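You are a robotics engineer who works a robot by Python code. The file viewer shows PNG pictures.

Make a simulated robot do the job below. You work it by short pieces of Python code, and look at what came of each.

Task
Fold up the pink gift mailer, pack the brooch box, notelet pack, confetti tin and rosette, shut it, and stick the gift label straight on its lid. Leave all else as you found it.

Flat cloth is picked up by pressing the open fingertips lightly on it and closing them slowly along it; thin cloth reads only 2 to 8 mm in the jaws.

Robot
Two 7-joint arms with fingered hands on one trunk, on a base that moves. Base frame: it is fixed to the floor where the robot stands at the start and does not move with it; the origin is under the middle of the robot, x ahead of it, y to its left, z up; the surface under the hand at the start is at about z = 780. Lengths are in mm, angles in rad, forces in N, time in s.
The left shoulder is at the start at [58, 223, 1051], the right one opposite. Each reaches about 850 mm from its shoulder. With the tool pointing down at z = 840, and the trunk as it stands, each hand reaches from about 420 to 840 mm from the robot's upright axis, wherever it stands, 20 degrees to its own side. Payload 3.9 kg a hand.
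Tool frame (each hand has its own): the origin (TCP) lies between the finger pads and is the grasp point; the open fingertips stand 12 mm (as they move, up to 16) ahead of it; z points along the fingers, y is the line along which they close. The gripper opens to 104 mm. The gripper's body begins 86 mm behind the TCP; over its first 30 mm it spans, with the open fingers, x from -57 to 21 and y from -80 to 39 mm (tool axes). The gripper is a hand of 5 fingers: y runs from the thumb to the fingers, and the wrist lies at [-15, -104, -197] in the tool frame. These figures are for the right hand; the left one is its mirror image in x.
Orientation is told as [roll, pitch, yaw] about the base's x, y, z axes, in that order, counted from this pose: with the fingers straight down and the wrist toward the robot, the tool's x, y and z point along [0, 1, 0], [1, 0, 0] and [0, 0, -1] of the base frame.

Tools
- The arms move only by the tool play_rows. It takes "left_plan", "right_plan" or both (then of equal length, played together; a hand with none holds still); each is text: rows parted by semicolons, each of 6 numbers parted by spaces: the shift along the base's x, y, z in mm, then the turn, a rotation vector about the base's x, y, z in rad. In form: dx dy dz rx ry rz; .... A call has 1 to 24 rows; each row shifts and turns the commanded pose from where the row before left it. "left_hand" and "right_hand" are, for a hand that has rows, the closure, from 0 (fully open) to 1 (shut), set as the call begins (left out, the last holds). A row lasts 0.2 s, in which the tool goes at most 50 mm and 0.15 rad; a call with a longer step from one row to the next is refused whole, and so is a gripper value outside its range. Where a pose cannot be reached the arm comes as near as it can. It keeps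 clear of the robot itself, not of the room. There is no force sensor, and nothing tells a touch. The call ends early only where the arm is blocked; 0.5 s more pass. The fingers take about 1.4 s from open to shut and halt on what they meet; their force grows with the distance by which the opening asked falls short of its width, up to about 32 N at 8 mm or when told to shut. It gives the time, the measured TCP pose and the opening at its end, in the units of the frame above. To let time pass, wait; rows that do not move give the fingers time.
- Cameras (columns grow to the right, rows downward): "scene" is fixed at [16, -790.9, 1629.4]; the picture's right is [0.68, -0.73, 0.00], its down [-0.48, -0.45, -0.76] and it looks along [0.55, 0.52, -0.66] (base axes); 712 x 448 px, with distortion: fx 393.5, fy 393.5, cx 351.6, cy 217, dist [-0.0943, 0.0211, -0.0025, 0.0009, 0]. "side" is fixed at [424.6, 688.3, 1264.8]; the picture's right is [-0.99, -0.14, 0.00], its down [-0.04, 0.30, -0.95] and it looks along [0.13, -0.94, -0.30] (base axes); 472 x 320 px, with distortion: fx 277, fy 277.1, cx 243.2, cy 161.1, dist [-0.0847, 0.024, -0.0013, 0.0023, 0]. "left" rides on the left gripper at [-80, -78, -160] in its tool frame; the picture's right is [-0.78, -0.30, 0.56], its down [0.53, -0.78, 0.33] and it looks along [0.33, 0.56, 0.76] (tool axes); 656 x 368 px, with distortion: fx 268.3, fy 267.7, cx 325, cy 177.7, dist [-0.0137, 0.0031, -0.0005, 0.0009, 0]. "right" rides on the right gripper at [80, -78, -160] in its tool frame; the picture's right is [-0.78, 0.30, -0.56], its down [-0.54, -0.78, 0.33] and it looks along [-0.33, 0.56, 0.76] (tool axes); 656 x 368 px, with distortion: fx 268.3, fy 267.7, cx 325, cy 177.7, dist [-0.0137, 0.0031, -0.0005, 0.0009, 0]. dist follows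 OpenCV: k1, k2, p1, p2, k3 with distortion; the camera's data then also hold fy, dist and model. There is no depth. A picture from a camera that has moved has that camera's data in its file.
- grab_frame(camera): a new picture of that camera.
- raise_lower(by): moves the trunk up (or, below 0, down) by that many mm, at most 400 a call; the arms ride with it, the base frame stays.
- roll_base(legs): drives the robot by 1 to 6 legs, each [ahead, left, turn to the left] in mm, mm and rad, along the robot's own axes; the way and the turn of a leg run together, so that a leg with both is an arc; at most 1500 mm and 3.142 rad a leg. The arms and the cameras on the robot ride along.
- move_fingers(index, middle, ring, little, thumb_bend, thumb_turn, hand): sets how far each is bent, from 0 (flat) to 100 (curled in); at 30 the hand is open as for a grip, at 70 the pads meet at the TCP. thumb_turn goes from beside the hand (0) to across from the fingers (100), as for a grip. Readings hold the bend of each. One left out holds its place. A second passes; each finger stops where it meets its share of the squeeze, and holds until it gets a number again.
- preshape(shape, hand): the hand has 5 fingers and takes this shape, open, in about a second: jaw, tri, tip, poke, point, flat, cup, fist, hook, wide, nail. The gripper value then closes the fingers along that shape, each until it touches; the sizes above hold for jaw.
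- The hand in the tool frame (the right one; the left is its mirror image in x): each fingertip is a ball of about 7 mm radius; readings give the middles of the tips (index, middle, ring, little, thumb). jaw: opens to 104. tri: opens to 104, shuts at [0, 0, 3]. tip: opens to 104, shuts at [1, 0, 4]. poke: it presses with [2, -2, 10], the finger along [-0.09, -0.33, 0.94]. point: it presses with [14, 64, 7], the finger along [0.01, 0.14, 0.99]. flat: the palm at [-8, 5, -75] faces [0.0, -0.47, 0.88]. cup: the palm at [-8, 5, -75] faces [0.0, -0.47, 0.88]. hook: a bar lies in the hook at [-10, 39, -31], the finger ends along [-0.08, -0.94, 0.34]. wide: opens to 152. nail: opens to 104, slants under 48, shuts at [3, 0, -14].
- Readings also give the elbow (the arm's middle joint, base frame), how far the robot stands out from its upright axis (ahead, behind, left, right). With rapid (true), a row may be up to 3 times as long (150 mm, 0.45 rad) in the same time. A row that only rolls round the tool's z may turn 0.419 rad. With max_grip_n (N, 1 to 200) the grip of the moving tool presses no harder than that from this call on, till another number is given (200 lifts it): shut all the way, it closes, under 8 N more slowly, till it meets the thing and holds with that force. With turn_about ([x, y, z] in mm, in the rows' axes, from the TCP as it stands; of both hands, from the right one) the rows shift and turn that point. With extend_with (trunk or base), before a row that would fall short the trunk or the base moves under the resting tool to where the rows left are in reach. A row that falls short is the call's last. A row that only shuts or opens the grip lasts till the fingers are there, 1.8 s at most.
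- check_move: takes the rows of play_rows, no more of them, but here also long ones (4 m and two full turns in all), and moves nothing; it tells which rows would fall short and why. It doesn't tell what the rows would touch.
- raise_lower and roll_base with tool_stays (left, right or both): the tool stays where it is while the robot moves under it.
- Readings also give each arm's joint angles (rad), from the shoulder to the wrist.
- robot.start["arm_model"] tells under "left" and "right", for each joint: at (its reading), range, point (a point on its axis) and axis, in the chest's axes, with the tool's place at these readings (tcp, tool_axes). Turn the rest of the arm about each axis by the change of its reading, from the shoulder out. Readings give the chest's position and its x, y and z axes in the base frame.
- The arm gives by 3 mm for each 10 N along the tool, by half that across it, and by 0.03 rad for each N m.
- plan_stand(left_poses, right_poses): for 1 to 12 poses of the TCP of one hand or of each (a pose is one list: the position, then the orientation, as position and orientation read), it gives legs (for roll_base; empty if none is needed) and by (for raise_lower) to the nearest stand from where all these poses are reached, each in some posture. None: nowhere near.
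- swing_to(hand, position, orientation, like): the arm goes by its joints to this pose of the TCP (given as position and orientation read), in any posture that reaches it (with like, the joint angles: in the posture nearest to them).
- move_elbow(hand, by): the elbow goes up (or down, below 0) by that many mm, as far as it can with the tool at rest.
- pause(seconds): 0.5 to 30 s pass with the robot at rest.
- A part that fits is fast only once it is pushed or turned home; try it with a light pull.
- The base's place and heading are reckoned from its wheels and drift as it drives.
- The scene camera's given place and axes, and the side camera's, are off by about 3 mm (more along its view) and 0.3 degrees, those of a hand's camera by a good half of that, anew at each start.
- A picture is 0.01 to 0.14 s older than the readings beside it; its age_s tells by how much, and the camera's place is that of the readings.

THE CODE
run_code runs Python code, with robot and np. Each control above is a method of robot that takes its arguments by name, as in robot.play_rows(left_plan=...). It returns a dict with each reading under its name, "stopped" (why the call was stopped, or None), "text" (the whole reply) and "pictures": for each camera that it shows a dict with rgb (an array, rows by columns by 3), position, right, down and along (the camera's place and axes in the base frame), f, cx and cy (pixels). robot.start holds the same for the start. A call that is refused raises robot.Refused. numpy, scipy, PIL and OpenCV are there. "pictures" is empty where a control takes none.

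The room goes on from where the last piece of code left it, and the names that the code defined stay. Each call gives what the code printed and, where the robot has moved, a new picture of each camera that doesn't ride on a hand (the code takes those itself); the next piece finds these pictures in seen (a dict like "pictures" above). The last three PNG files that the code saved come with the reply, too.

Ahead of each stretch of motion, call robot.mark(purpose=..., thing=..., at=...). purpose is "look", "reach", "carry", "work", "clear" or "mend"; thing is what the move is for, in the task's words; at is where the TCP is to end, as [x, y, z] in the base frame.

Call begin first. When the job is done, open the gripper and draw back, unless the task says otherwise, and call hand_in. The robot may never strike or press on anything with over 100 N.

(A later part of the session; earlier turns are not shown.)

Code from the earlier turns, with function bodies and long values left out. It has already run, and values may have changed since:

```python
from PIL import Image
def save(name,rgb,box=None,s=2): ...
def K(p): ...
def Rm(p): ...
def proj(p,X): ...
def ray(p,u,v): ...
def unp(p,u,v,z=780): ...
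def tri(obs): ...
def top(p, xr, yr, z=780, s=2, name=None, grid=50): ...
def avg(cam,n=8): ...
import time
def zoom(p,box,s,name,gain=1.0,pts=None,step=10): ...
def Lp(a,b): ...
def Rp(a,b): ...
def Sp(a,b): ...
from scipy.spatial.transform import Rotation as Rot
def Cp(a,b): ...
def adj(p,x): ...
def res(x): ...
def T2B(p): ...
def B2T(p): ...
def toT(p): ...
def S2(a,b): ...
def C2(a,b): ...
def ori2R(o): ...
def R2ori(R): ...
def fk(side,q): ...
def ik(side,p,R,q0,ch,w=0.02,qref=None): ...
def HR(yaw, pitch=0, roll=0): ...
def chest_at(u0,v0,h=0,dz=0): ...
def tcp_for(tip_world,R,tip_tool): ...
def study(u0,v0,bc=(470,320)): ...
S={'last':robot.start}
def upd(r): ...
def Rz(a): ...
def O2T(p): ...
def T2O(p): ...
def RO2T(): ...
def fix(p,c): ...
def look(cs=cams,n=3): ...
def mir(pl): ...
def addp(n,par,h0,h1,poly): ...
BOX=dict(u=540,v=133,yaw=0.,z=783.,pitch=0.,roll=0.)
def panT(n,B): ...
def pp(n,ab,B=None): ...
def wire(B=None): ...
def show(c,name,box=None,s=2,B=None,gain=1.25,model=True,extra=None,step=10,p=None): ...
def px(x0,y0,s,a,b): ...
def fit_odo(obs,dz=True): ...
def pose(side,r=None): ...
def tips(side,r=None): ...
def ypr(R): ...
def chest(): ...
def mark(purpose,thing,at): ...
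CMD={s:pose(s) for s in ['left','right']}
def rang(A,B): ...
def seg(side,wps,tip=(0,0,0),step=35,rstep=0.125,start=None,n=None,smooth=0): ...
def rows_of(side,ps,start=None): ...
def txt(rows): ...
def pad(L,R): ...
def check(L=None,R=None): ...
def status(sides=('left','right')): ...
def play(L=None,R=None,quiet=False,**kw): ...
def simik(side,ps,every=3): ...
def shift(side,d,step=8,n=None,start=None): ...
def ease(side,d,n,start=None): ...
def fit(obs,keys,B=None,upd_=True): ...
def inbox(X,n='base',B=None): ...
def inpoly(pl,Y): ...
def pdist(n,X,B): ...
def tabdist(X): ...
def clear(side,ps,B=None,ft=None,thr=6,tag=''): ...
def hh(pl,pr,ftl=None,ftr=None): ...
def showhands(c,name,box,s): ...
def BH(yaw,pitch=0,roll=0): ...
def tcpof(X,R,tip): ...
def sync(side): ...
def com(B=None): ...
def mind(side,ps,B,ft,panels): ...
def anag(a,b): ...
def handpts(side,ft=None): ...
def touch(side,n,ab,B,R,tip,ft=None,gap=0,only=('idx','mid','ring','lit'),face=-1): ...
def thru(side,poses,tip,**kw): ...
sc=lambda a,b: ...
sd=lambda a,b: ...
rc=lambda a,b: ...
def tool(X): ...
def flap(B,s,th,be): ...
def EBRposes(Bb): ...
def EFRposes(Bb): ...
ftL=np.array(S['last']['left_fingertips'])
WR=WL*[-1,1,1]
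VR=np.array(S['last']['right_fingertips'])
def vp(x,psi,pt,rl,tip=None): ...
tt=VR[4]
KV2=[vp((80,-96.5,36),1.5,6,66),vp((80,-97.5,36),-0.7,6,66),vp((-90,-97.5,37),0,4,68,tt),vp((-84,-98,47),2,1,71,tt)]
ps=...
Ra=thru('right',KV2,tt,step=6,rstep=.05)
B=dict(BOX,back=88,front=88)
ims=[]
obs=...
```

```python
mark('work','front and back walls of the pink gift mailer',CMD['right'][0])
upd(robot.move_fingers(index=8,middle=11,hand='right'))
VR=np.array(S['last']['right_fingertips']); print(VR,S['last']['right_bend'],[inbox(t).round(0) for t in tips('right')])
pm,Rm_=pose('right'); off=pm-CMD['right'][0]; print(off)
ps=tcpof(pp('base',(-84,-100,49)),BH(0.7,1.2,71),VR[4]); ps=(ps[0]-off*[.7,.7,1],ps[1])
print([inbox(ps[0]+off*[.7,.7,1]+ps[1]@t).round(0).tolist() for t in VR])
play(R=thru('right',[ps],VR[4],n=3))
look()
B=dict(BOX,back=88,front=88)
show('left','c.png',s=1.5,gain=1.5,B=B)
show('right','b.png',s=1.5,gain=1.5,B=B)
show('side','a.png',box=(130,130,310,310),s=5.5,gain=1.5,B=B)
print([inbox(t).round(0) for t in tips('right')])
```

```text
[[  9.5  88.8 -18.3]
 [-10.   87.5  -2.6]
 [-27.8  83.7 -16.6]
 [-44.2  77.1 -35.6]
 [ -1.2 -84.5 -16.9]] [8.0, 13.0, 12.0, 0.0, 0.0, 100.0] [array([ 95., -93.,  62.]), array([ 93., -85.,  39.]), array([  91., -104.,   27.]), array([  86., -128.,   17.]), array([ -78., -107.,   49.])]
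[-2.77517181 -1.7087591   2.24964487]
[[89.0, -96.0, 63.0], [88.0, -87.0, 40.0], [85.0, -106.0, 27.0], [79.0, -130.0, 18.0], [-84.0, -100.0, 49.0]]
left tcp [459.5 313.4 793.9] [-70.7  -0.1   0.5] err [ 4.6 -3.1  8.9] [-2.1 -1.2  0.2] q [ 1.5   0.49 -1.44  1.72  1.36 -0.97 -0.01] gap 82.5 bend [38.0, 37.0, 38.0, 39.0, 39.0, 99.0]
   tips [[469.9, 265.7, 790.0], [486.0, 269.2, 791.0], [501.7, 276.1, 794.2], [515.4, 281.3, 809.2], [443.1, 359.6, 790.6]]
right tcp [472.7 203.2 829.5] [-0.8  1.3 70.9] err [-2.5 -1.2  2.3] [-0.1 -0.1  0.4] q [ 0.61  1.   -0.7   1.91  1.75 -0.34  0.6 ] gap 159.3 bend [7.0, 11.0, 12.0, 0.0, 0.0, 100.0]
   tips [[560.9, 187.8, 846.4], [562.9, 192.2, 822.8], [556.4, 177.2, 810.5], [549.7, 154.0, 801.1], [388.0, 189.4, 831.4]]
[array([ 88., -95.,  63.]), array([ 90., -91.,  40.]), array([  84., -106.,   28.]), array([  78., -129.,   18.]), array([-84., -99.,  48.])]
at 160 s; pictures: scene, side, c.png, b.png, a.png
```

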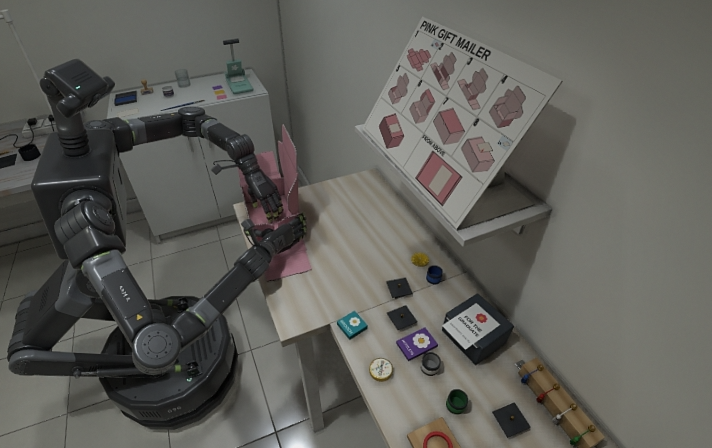

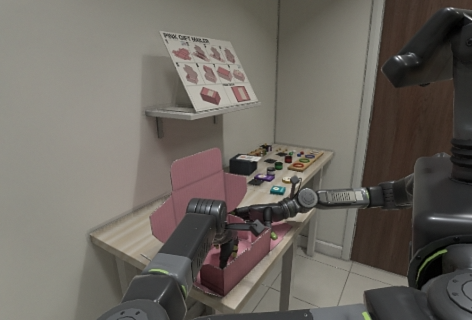

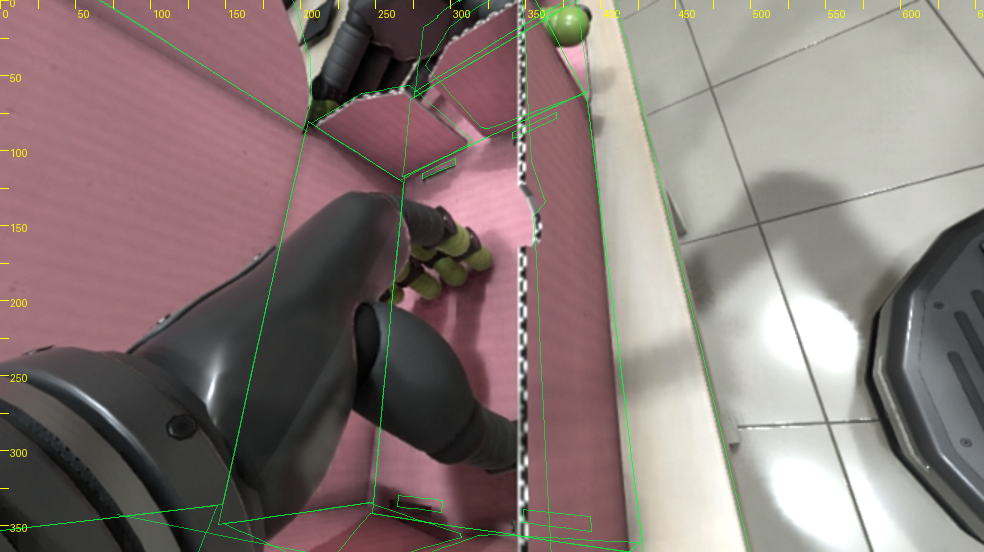

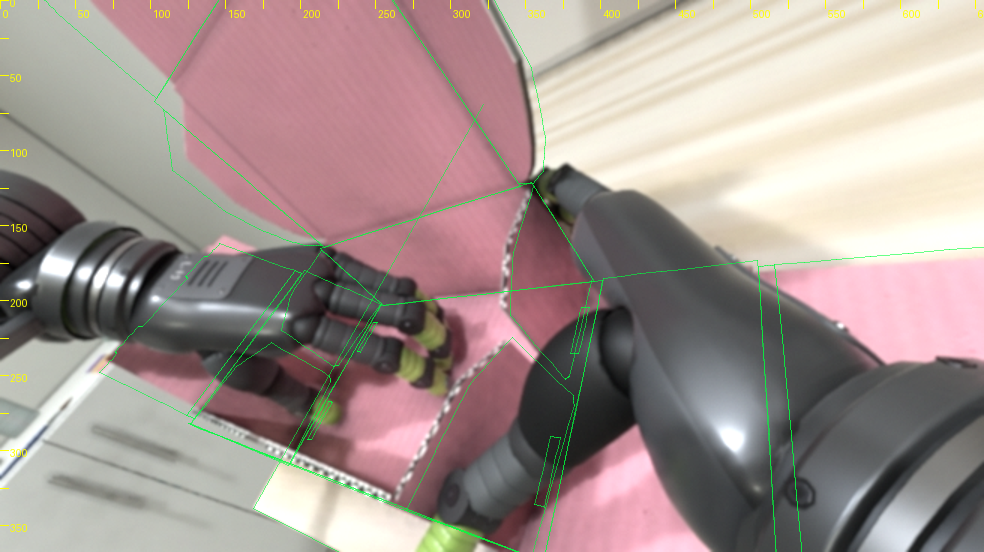

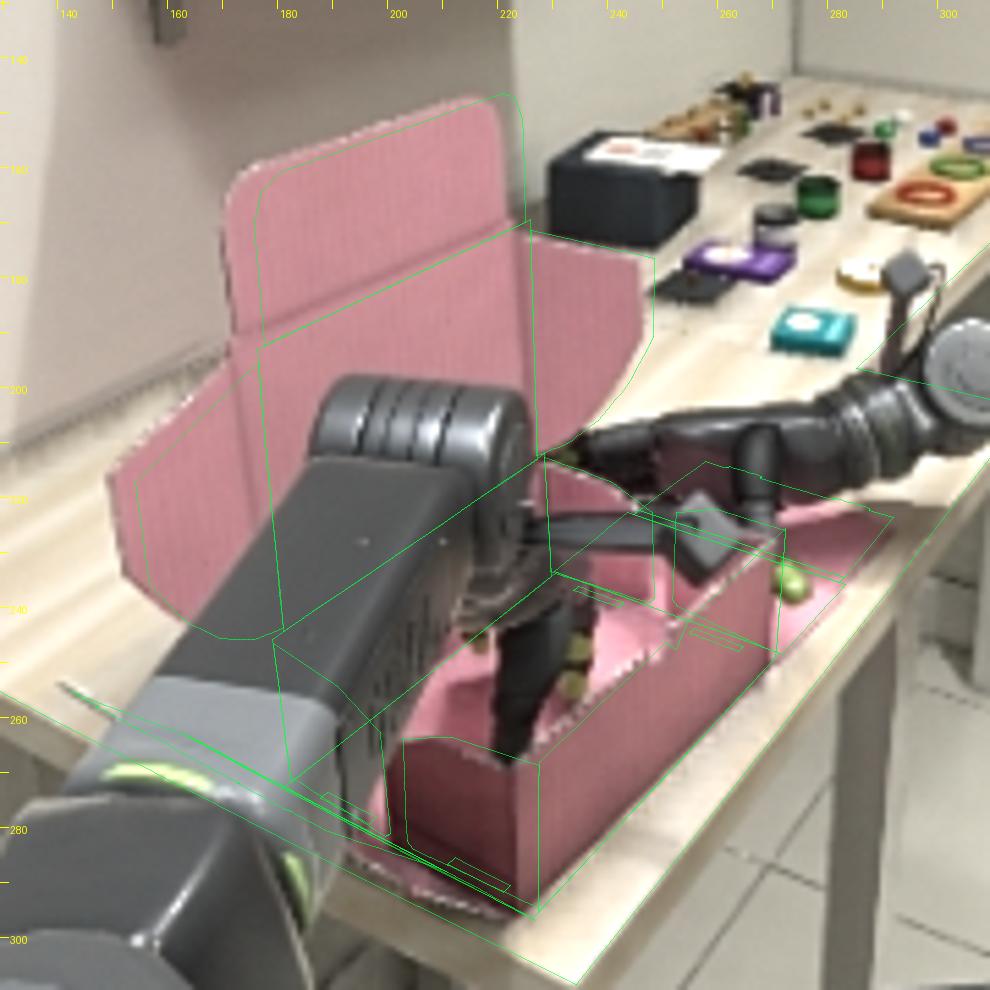

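```python
sd2=lambda a,b:px(130,130,5.5,a,b)
obs=[('left',rc(452,165),'base',(26,-102)),('left',rc(422,180),'base',(49,-102)),('left',rc(522,247),'front',(-149.5,10)),('left',rc(522,185),'front',(-149.5,-10)),('left',rc(310,130),'back',(149,-102)),('left',rc(469,144),'earBR',(76,-171)),('left',rc(409,93),'earBR',(131,-172.5)),('left',rc(431,84),'earFR',(-132,-172.5)),('left',rc(405,181),'base',(71.3,-105)),('left',rc(588,97),'base',(-71.3,-107)),
('right',rc(396,498),'front',(-149.5,-105.5)),('right',rc(530,185),'back',(149,-102)),('right',rc(503,305),'earBR',(131,-172.5)),('right',rc(508,341),'earFR',(-132,-172.5)),('right',rc(174,85),'lid',(288,94)),('right',rc(187,159),'dustL',(257,166)),('right',rc(219,235),'inL',(66,269)),('right',rc(106,357),'inL',(-66,269)),('right',rc(200,411),'front',(-149.5,105.5)),
('side',sd2(515,760),'front',(-149.5,105.5)),('side',sd2(519,915),'base',(-71.3,107)),('side',sd2(238,337),'lid',(288,94)),('side',sd2(511,223),'lid',(288,-94)),('side',sd2(108,473),'dustL',(257,166)),('side',sd2(772,536),'front',(-149.5,-105.5))]
fit(obs,['u','v','yaw','front','back','lid','earBR','earFR','outL'])
print([inbox(t).round(0) for t in tips('right')],[inbox(t).round(0) for t in tips('left')])
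def ball(X,r): 
    th=np.linspace(0,2*np.pi,17); return [X+r*np.c_[np.cos(th),np.sin(th),0*th]]
ex=sum([ball(t,7) for t in tips('right')[[0,1,4]]],[])
show('left','c.png',box=(180,0,420,130),s=4,gain=1.5,extra=ex)
show('right','b.png',box=(230,80,430,368),s=3.4,gain=1.5,extra=ex)
show('side','a.png',box=(215,190,305,260),s=10,gain=1.5,extra=ex)
```

```text
{'u': 478.0, 'v': 289.7, 'yaw': -3.7, 'front': 90.0, 'back': 86.6, 'lid': -0.2, 'earBR': 88.6, 'earFR': 85.3, 'outL': 53.1} res [0.2, 0.9, 3.3, -2.1, -2.1, -5.2, -2.2, -1.7, -2.6, -1.9, 0.7, -0.1, -1.7, -3.1, -3.1, -5.6, -0.1, 1.1, 0.9, 3.8, -2.6, -0.2, -2.3, -1.1, -0.8, 5.2, -0.6, -1.3, 0.1, 2.1, 0.0, -0.5, 3.5, -0.4, -0.8, 2.1, -3.6, -0.7, -0.4, 0.6, -0.5, 0.6, -0.6, 0.6, 0.0, -0.7, -0.1, 0.1, 0.9, -0.6]
[array([ 89., -96.,  63.]), array([ 91., -92.,  40.]), array([  86., -107.,   28.]), array([  80., -131.,   18.]), array([ -83., -106.,   48.])] [array([ -7., -24.,   7.]), array([  9., -20.,   8.]), array([ 25., -12.,  11.]), array([38., -6., 26.]), array([-39.,  67.,   8.])]
at 160 s; pictures: c.png, b.png, a.png
```

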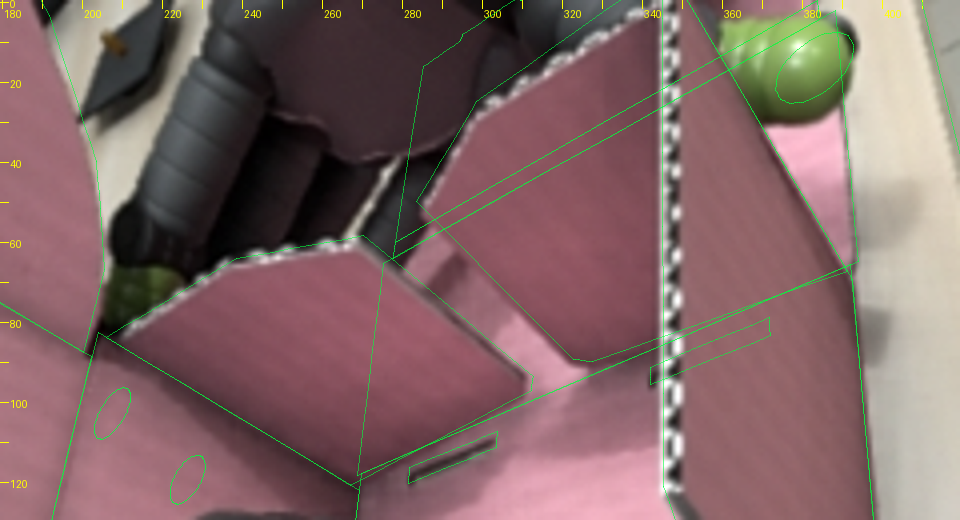

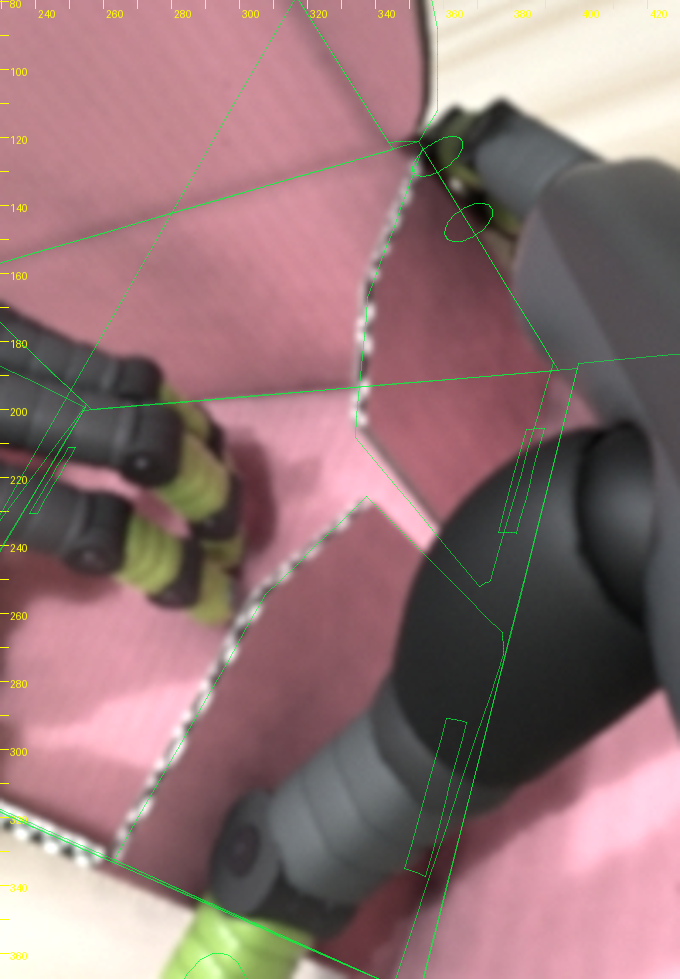

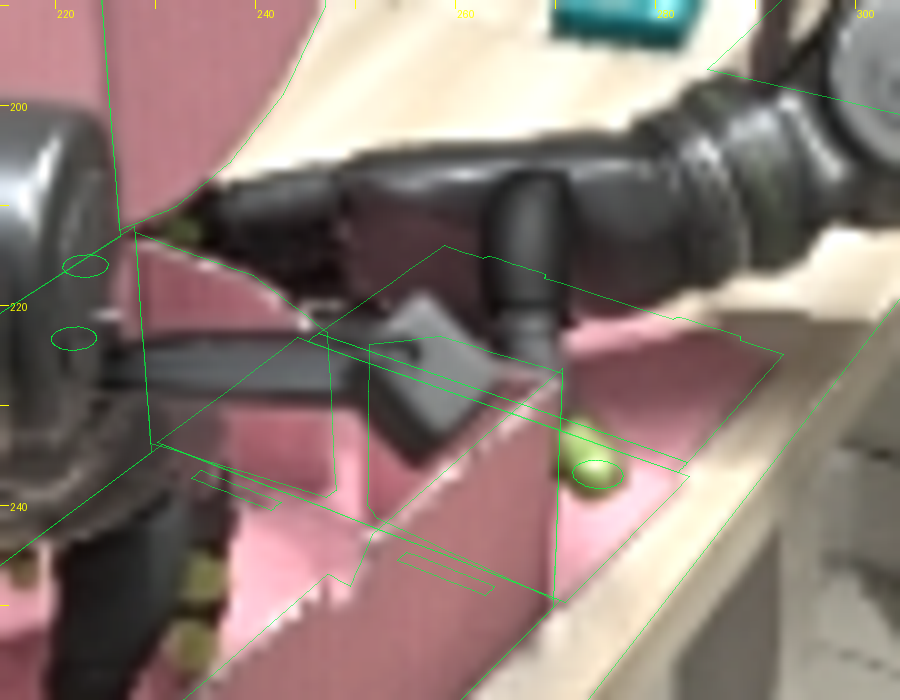

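```python
Rb=panT('base',BOX)[0]
def turn(ps,axis,deg,pt):
    Rt=Rot.from_rotvec(np.array(axis,float)*np.radians(deg)).as_matrix(); return (pt+Rt@(ps[0]-pt),Rt@ps[1])
piv=pp('base',(0,-104,53))
ps=turn(CMD['right'],Rb[:,0],9,piv); ps=(ps[0]+Rb@[-0.7,0,-5],ps[1])
VR=np.array(S['last']['right_fingertips']); off=pose('right')[0]-CMD['right'][0]
print(ypr(ps[1]),[inbox(ps[0]+off+ps[1]@t).round(0).tolist() for t in VR])
clear('right',(ps[0]+off,ps[1]),BOX,VR,thr=12)
H,r_,nm=handpts('right',VR); X=H@ps[1].T+ps[0]+off; print([(nm[i],inbox(X[i]).round(0).tolist(),round(X[i,2]-r_[i]-783)) for i in np.argsort(X[:,2]-r_)[:6]], X[nm.index('wrist')].round(0))
mark('work','right flap of the pink gift mailer',ps[0])
play(R=seg('right',[ps],n=4),L=ease('left',[0,0,-2],2))
look()
show('left','c.png',s=1.5,gain=1.5)
show('scene','b.png',box=(230,170,340,290),s=8,gain=1.6)
show('side','a.png',box=(130,130,330,310),s=5,gain=1.5)
print([inbox(t).round(0) for t in tips('right')])
```

```text
[-1.4  1.6 80. ] [[89.0, -98.0, 60.0], [90.0, -90.0, 37.0], [85.0, -103.0, 22.0], [79.0, -125.0, 9.0], [-84.0, -104.0, 44.0]]
 | front:thumbD 3o; back:idxD 0o; earFR:thumbD 3o; earBR:idxD 0o; outR:litP -3i; spR:palm 3i; inR:palm 4i; TABLE:litP 0
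[('litP', [18.0, -164.0, 8.0], -2), ('litP', [28.0, -160.0, 9.0], -1), ('litP', [39.0, -155.0, 9.0], 0), ('palm', [20.0, -162.0, 14.0], 0), ('litP', [49.0, -151.0, 10.0], 0), ('litD', [59.0, -146.0, 10.0], 1)] [363.  10. 844.]
left tcp [459.2 313.8 793.9] [-70.5   0.1   0.7] err [ 4.3 -2.7 10.9] [-2.2 -1.6  0.4] q [ 1.5   0.49 -1.44  1.73  1.36 -0.97 -0.01] gap 82.0 bend [38.0, 38.0, 38.0, 39.0, 39.0, 99.0]
   tips [[469.8, 266.2, 790.1], [485.9, 270.7, 790.3], [501.5, 276.7, 794.6], [515.2, 282.0, 809.6], [442.7, 359.9, 790.4]]
right tcp [472.5 204.2 827.4] [-0.9  1.2 79.6] err [-2.1 -1.4  2.2] [-0.3  0.4  0.5] q [ 0.44  0.87 -0.51  1.85  2.   -0.41  0.32] gap 160.5 bend [7.0, 11.0, 12.0, 0.0, 0.0, 100.0]
   tips [[561.4, 184.5, 841.0], [562.7, 194.6, 819.2], [556.3, 181.6, 804.8], [549.6, 160.1, 791.9], [386.6, 189.8, 829.6]]
[array([  90., -100.,   58.]), array([ 91., -89.,  36.]), array([  85., -103.,   22.]), array([  80., -125.,    9.]), array([ -85., -106.,   47.])]
at 161 s; pictures: scene, side, c.png, b.png, a.png
```

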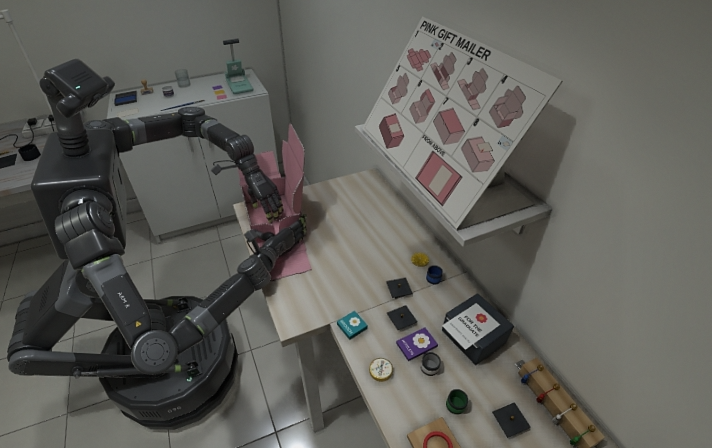

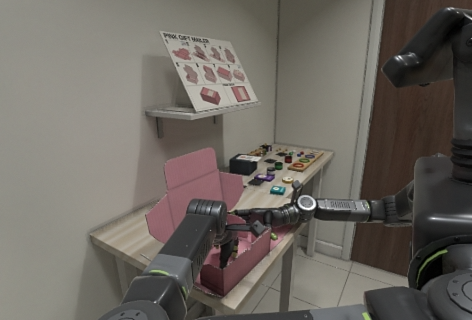

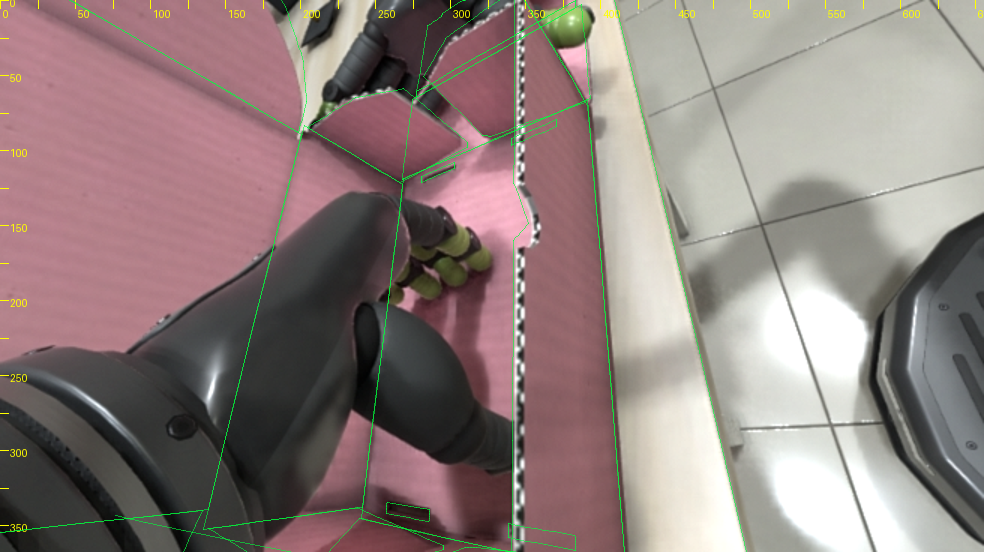

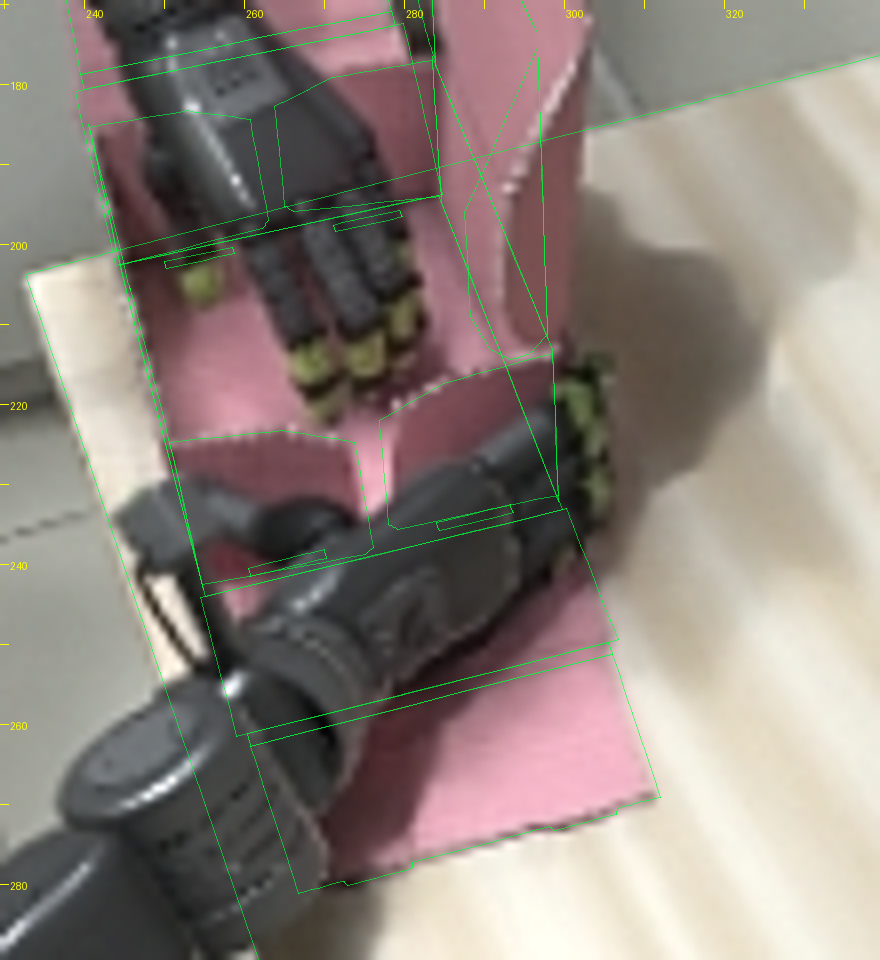

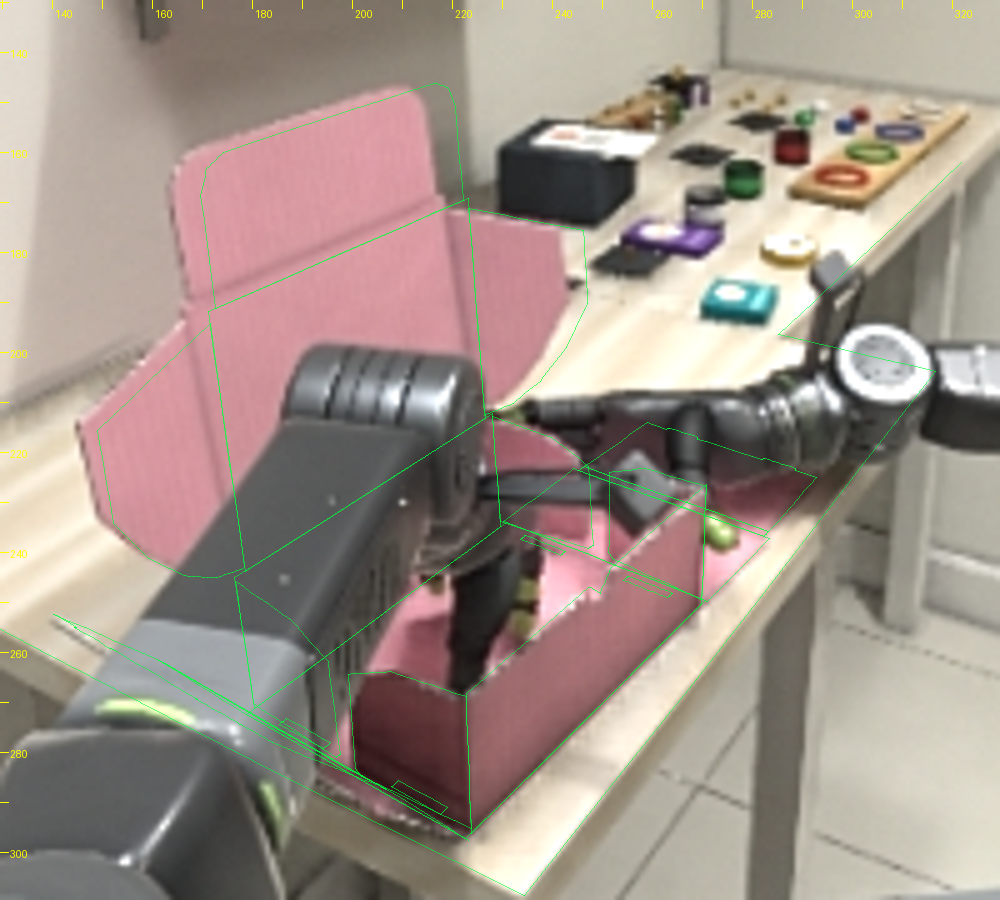

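```python
play(R=ease('right',[0,0,-6],2),quiet=True)
upd(robot.move_fingers(index=11,hand='right')); status()
look()
show('left','c.png',s=1.5,gain=1.5,model=False)
show('right','b.png',s=1.5,gain=1.5,model=False)
show('side','a.png',box=(130,130,310,310),s=5.5,gain=1.5,model=False)
print([inbox(t).round(0) for t in tips('right')])
```

```text
left tcp [459.3 313.3 793.9] [-70.4   0.1   0.8] err [ 4.4 -3.2 10.9] [-2.2 -1.6  0.4] q [ 1.5   0.49 -1.44  1.72  1.36 -0.97 -0.01] gap 82.1 bend [38.0, 38.0, 38.0, 39.0, 39.0, 99.0]
   tips [[469.9, 265.7, 790.1], [485.8, 271.0, 790.9], [501.7, 276.2, 794.6], [515.3, 281.5, 809.7], [442.7, 359.4, 790.4]]
right tcp [472.8 203.5 823.8] [-1.1  1.2 79.5] err [-1.8 -2.1  4.6] [-0.5  0.4  0.3] q [ 0.43  0.87 -0.51  1.84  2.   -0.41  0.31] gap 155.6 bend [11.0, 11.0, 12.0, 0.0, 0.0, 100.0]
   tips [[557.5, 187.1, 835.3], [564.1, 193.1, 816.6], [556.5, 180.5, 801.3], [549.8, 156.5, 788.2], [387.3, 189.7, 828.9]]
[array([ 86., -97.,  52.]), array([ 92., -91.,  34.]), array([  85., -104.,   18.]), array([  80., -128.,    5.]), array([ -84., -106.,   46.])]
at 164 s; pictures: scene, side, c.png, b.png, a.png
```

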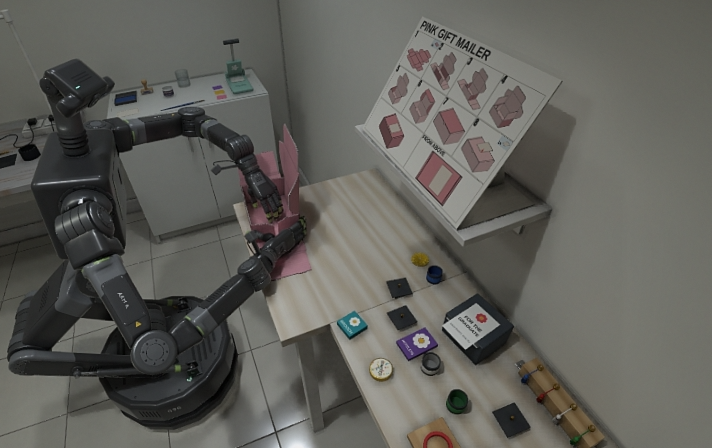

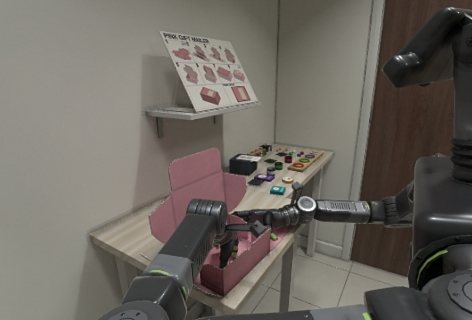

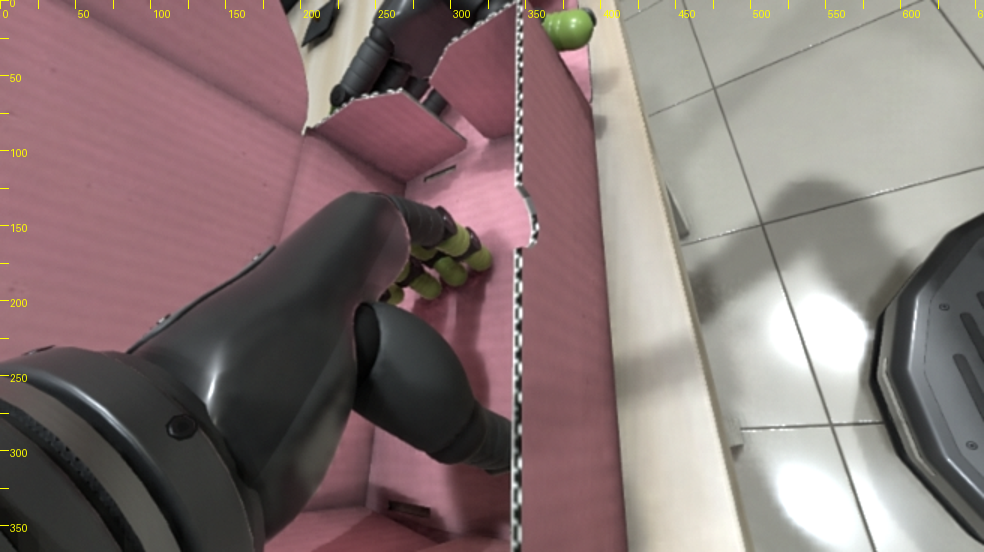

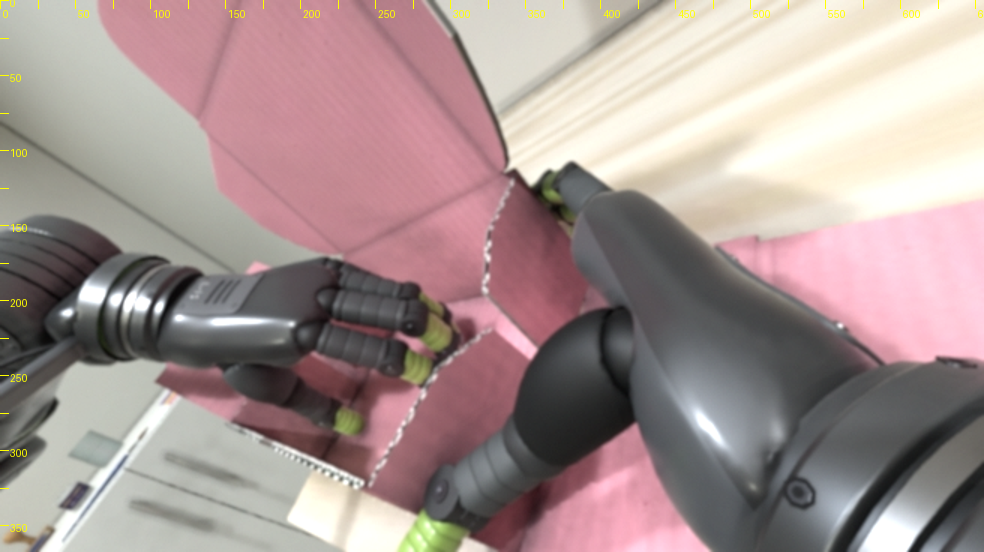

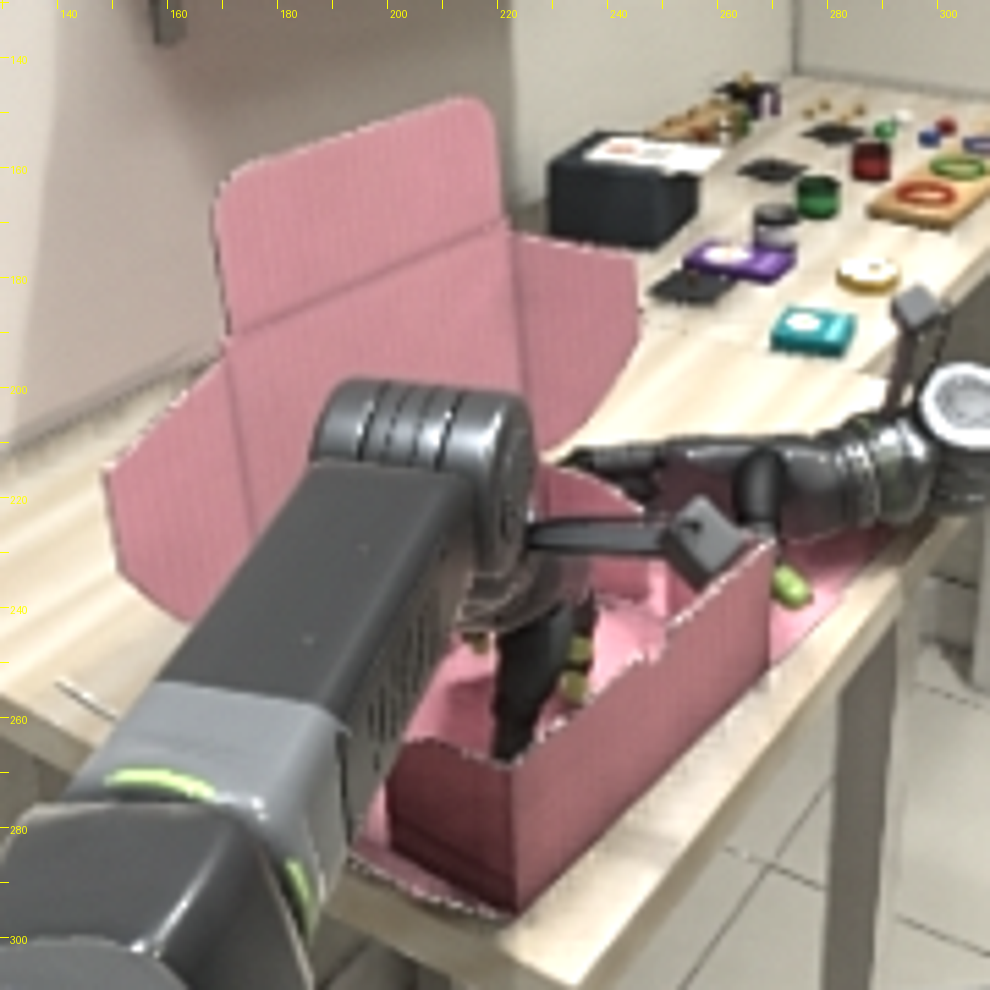

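```python
obs=[('left',rc(455,167),'base',(26,-102)),('left',rc(425,181),'base',(49,-102)),('left',rc(519,248),'front',(-149.5,10)),('left',rc(519,186),'front',(-149.5,-10)),('left',rc(305,133),'back',(149,-102)),('left',rc(467,145),'earBR',(76,-171)),('left',rc(403,91),'earBR',(131,-172.5)),('left',rc(430,80),'earFR',(-132,-172.5)),('left',rc(407,182),'base',(71.3,-105)),('left',rc(589,101),'base',(-71.3,-107)),('left',rc(388,504),'base',(49,102)),('left',rc(430,513),'base',(26,102)),
('right',rc(368,487),'front',(-149.5,-105.5)),('right',rc(510,172),'back',(149,-102)),('right',rc(486,292),'earBR',(131,-172.5)),('right',rc(493,329),'earFR',(-132,-172.5)),('right',rc(202,122),'lid',(288,94)),('right',rc(221,191),'dustL',(257,166)),('right',rc(253,262),'inL',(66,269)),('right',rc(157,381),'inL',(-66,269)),('right',rc(228,422),'front',(-149.5,105.5)),('right',rc(757,237),'outR',(73,-187)),
('side',sd2(512,764),'front',(-149.5,105.5)),('side',sd2(516,914),'base',(-71.3,107)),('side',sd2(231,336),'lid',(288,94)),('side',sd2(504,220),'lid',(288,-94)),('side',sd2(103,470),'dustL',(257,166)),('side',sd2(771,540),'front',(-149.5,-105.5)),('side',sd2(386,738),'earFL',(-132,172.5)),('side',sd2(387,842),'earFL',(-76,171))]
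fit(obs,['u','v','yaw','front','back','lid','earBR','earFR','outL','earFL'])
print([inbox(t).round(0) for t in tips('right')])
show('left','c.png',s=1.5,gain=1.5)
show('scene','b.png',box=(220,110,340,290),s=5.5,gain=1.6)
```

```text
{'u': 478.3, 'v': 290.0, 'yaw': -4.1, 'front': 90.5, 'back': 85.3, 'lid': -0.7, 'earBR': 89.0, 'earFR': 84.0, 'outL': 52.1, 'earFL': 88.5} res [-2.6, -0.2, 0.6, -2.6, -5.4, -3.3, -4.8, -0.3, -1.4, -3.3, 0.2, -0.8, -1.6, -1.7, -3.3, -3.6, -2.1, 0.5, -0.2, 1.7, 1.5, 2.4, -4.8, 0.8, -4.3, -0.4, 0.5, 0.9, -2.7, 5.1, -1.0, 0.1, -0.4, 0.6, -0.5, -1.9, 2.5, -0.1, -1.5, 1.3, -2.1, 0.3, 1.4, 0.2, -0.7, -0.2, -0.5, 0.9, -1.2, 0.3, -0.2, -0.3, -0.9, -0.1, 0.8, -1.3, -0.3, 0.1, 1.5, 0.6]
[array([ 86., -97.,  52.]), array([ 92., -91.,  34.]), array([  86., -104.,   18.]), array([  81., -128.,    5.]), array([ -84., -107.,   46.])]
at 164 s; pictures: c.png, b.png
```

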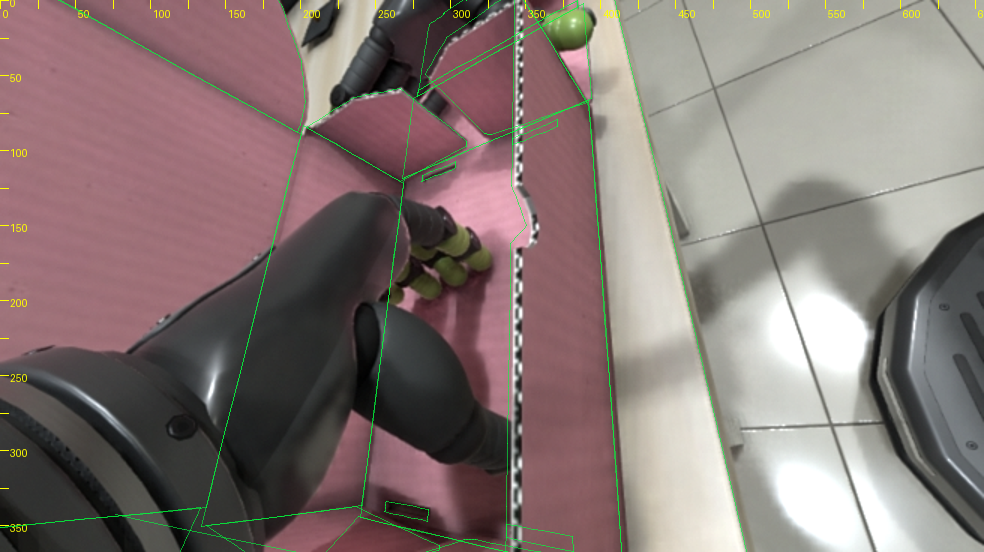

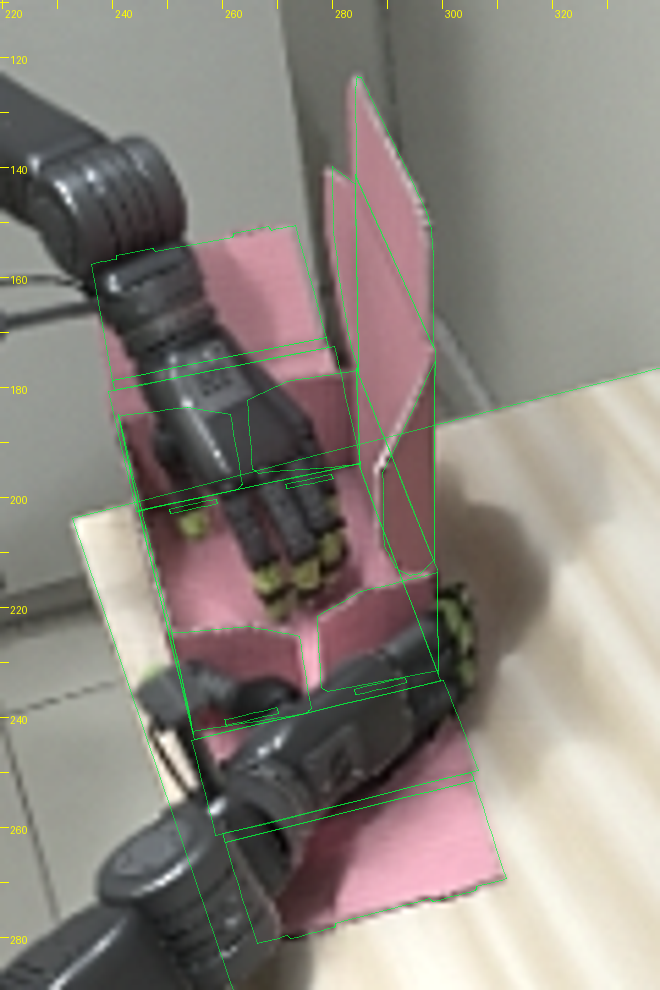

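```python
Rb=panT('base',BOX)[0]; BOX.update(front=89.7)
Rr_=ease('right',Rb@[-1,0,-4],2)
p0,Rc=CMD['left']
kL=[(p0+Rb@[1,0,28],Rc),(p0+Rb@[3,4,100],Rc),(pp('base',(-14,105,162)),BH(-76,8,0)),(pp('base',(-10,240,165)),BH(-88,20,0)),(pp('base',(-8,312,120)),BH(-90,27,0)),(pp('base',(-8,322,72)),BH(-90,28,0))]
Lr=[CMD['left']]*2+ease('left',[0,0,14],2); Lr+=seg('left',kL,start=Lr[-1],step=38,smooth=.6)
for p in Lr[3:]: clear('left',p,BOX,ftL,thr=12,tag=str(inbox(p[0]).round(0)))
t=check(L=Lr,R=Rr_)
if 'every row is in reach' in t:
    mark('reach','left side wall of the pink gift mailer',Lr[-1][0])
    play(L=Lr,R=Rr_,quiet=True)
    upd(robot.move_fingers(index=15,middle=15,ring=15,little=15,thumb_bend=70,hand='left')); status()
look()
show('left','c.png',s=1.5,gain=1.3)
show('right','b.png',s=1.5,gain=1.3)
show('scene','a.png',box=(220,110,340,290),s=5.5,gain=1.6)
print([inbox(t).round(0) for t in tips('right')]); print(np.array(S['last']['left_fingertips']))
```

```text
[-25.  25.  14.] | base:idxTIP -1i; front:thumbB -1i; TABLE:idxTIP 2
[-24.  26.  52.] | front:thumbB 7i
[-22.  30.  89.] | 
[-20.  50. 117.] | 
[-17.  79. 141.] | 
[-14. 110. 159.] | 
[-13. 147. 163.] | 
[-12. 185. 164.] | 
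[-11. 223. 164.] | 
[-10. 257. 154.] | 
[ -9. 289. 134.] | 
[ -8. 313. 108.] | 
[ -8. 322.  72.] | 
every row is in reach
left fingertips at the last pose, as now bent (base frame): [[671.0, 338.0, 874.0], [686.0, 331.0, 875.0], [702.0, 325.0, 877.0], [718.0, 325.0, 890.0], [715.0, 413.0, 829.0]]
right fingertips at the last pose, as now bent (base frame): [[592.0, -39.0, 828.0], [600.0, -36.0, 810.0], [589.0, -45.0, 795.0], [574.0, -63.0, 781.0], [437.0, 30.0, 822.0]]
left tcp [497.5 611.8 854.6] [-94.   28.   -0.1] err [ 4.1  0.  -0.4] [0.  0.1 0.1] q [ 1.25  0.9  -0.92  1.1   2.33 -1.59 -1.48] gap 74.1 bend [16.0, 15.0, 15.0, 18.0, 74.0, 99.0]
   tips [[483.1, 547.2, 898.4], [503.0, 539.0, 896.3], [522.4, 543.6, 899.9], [541.2, 562.9, 907.5], [493.9, 619.0, 848.3]]
right tcp [472.3 205.6 821.4] [-2.   2.2 79.2] err [-1.2 -0.1  6.2] [-0.8 -0.6 -0.6] q [ 0.42  0.86 -0.5   1.84  1.99 -0.39  0.29] gap 155.2 bend [11.0, 11.0, 12.0, 1.0, 0.0, 100.0]
   tips [[556.3, 190.8, 834.4], [563.6, 193.7, 815.7], [556.1, 181.2, 800.4], [548.4, 158.8, 786.7], [385.6, 193.8, 824.4]]
[array([ 85., -93.,  51.]), array([ 92., -90.,  33.]), array([  85., -103.,   17.]), array([  79., -126.,    4.]), array([ -86., -103.,   41.])]
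[[ -9.9  78.3  -8. ]
 [ 10.6  83.3  -3. ]
 [ 29.6  79.8  -9. ]
 [ 47.   65.2 -25.4]
 [ -4.1  -9.1   2.3]]
at 169 s; pictures: scene, side, c.png, b.png, a.png
```

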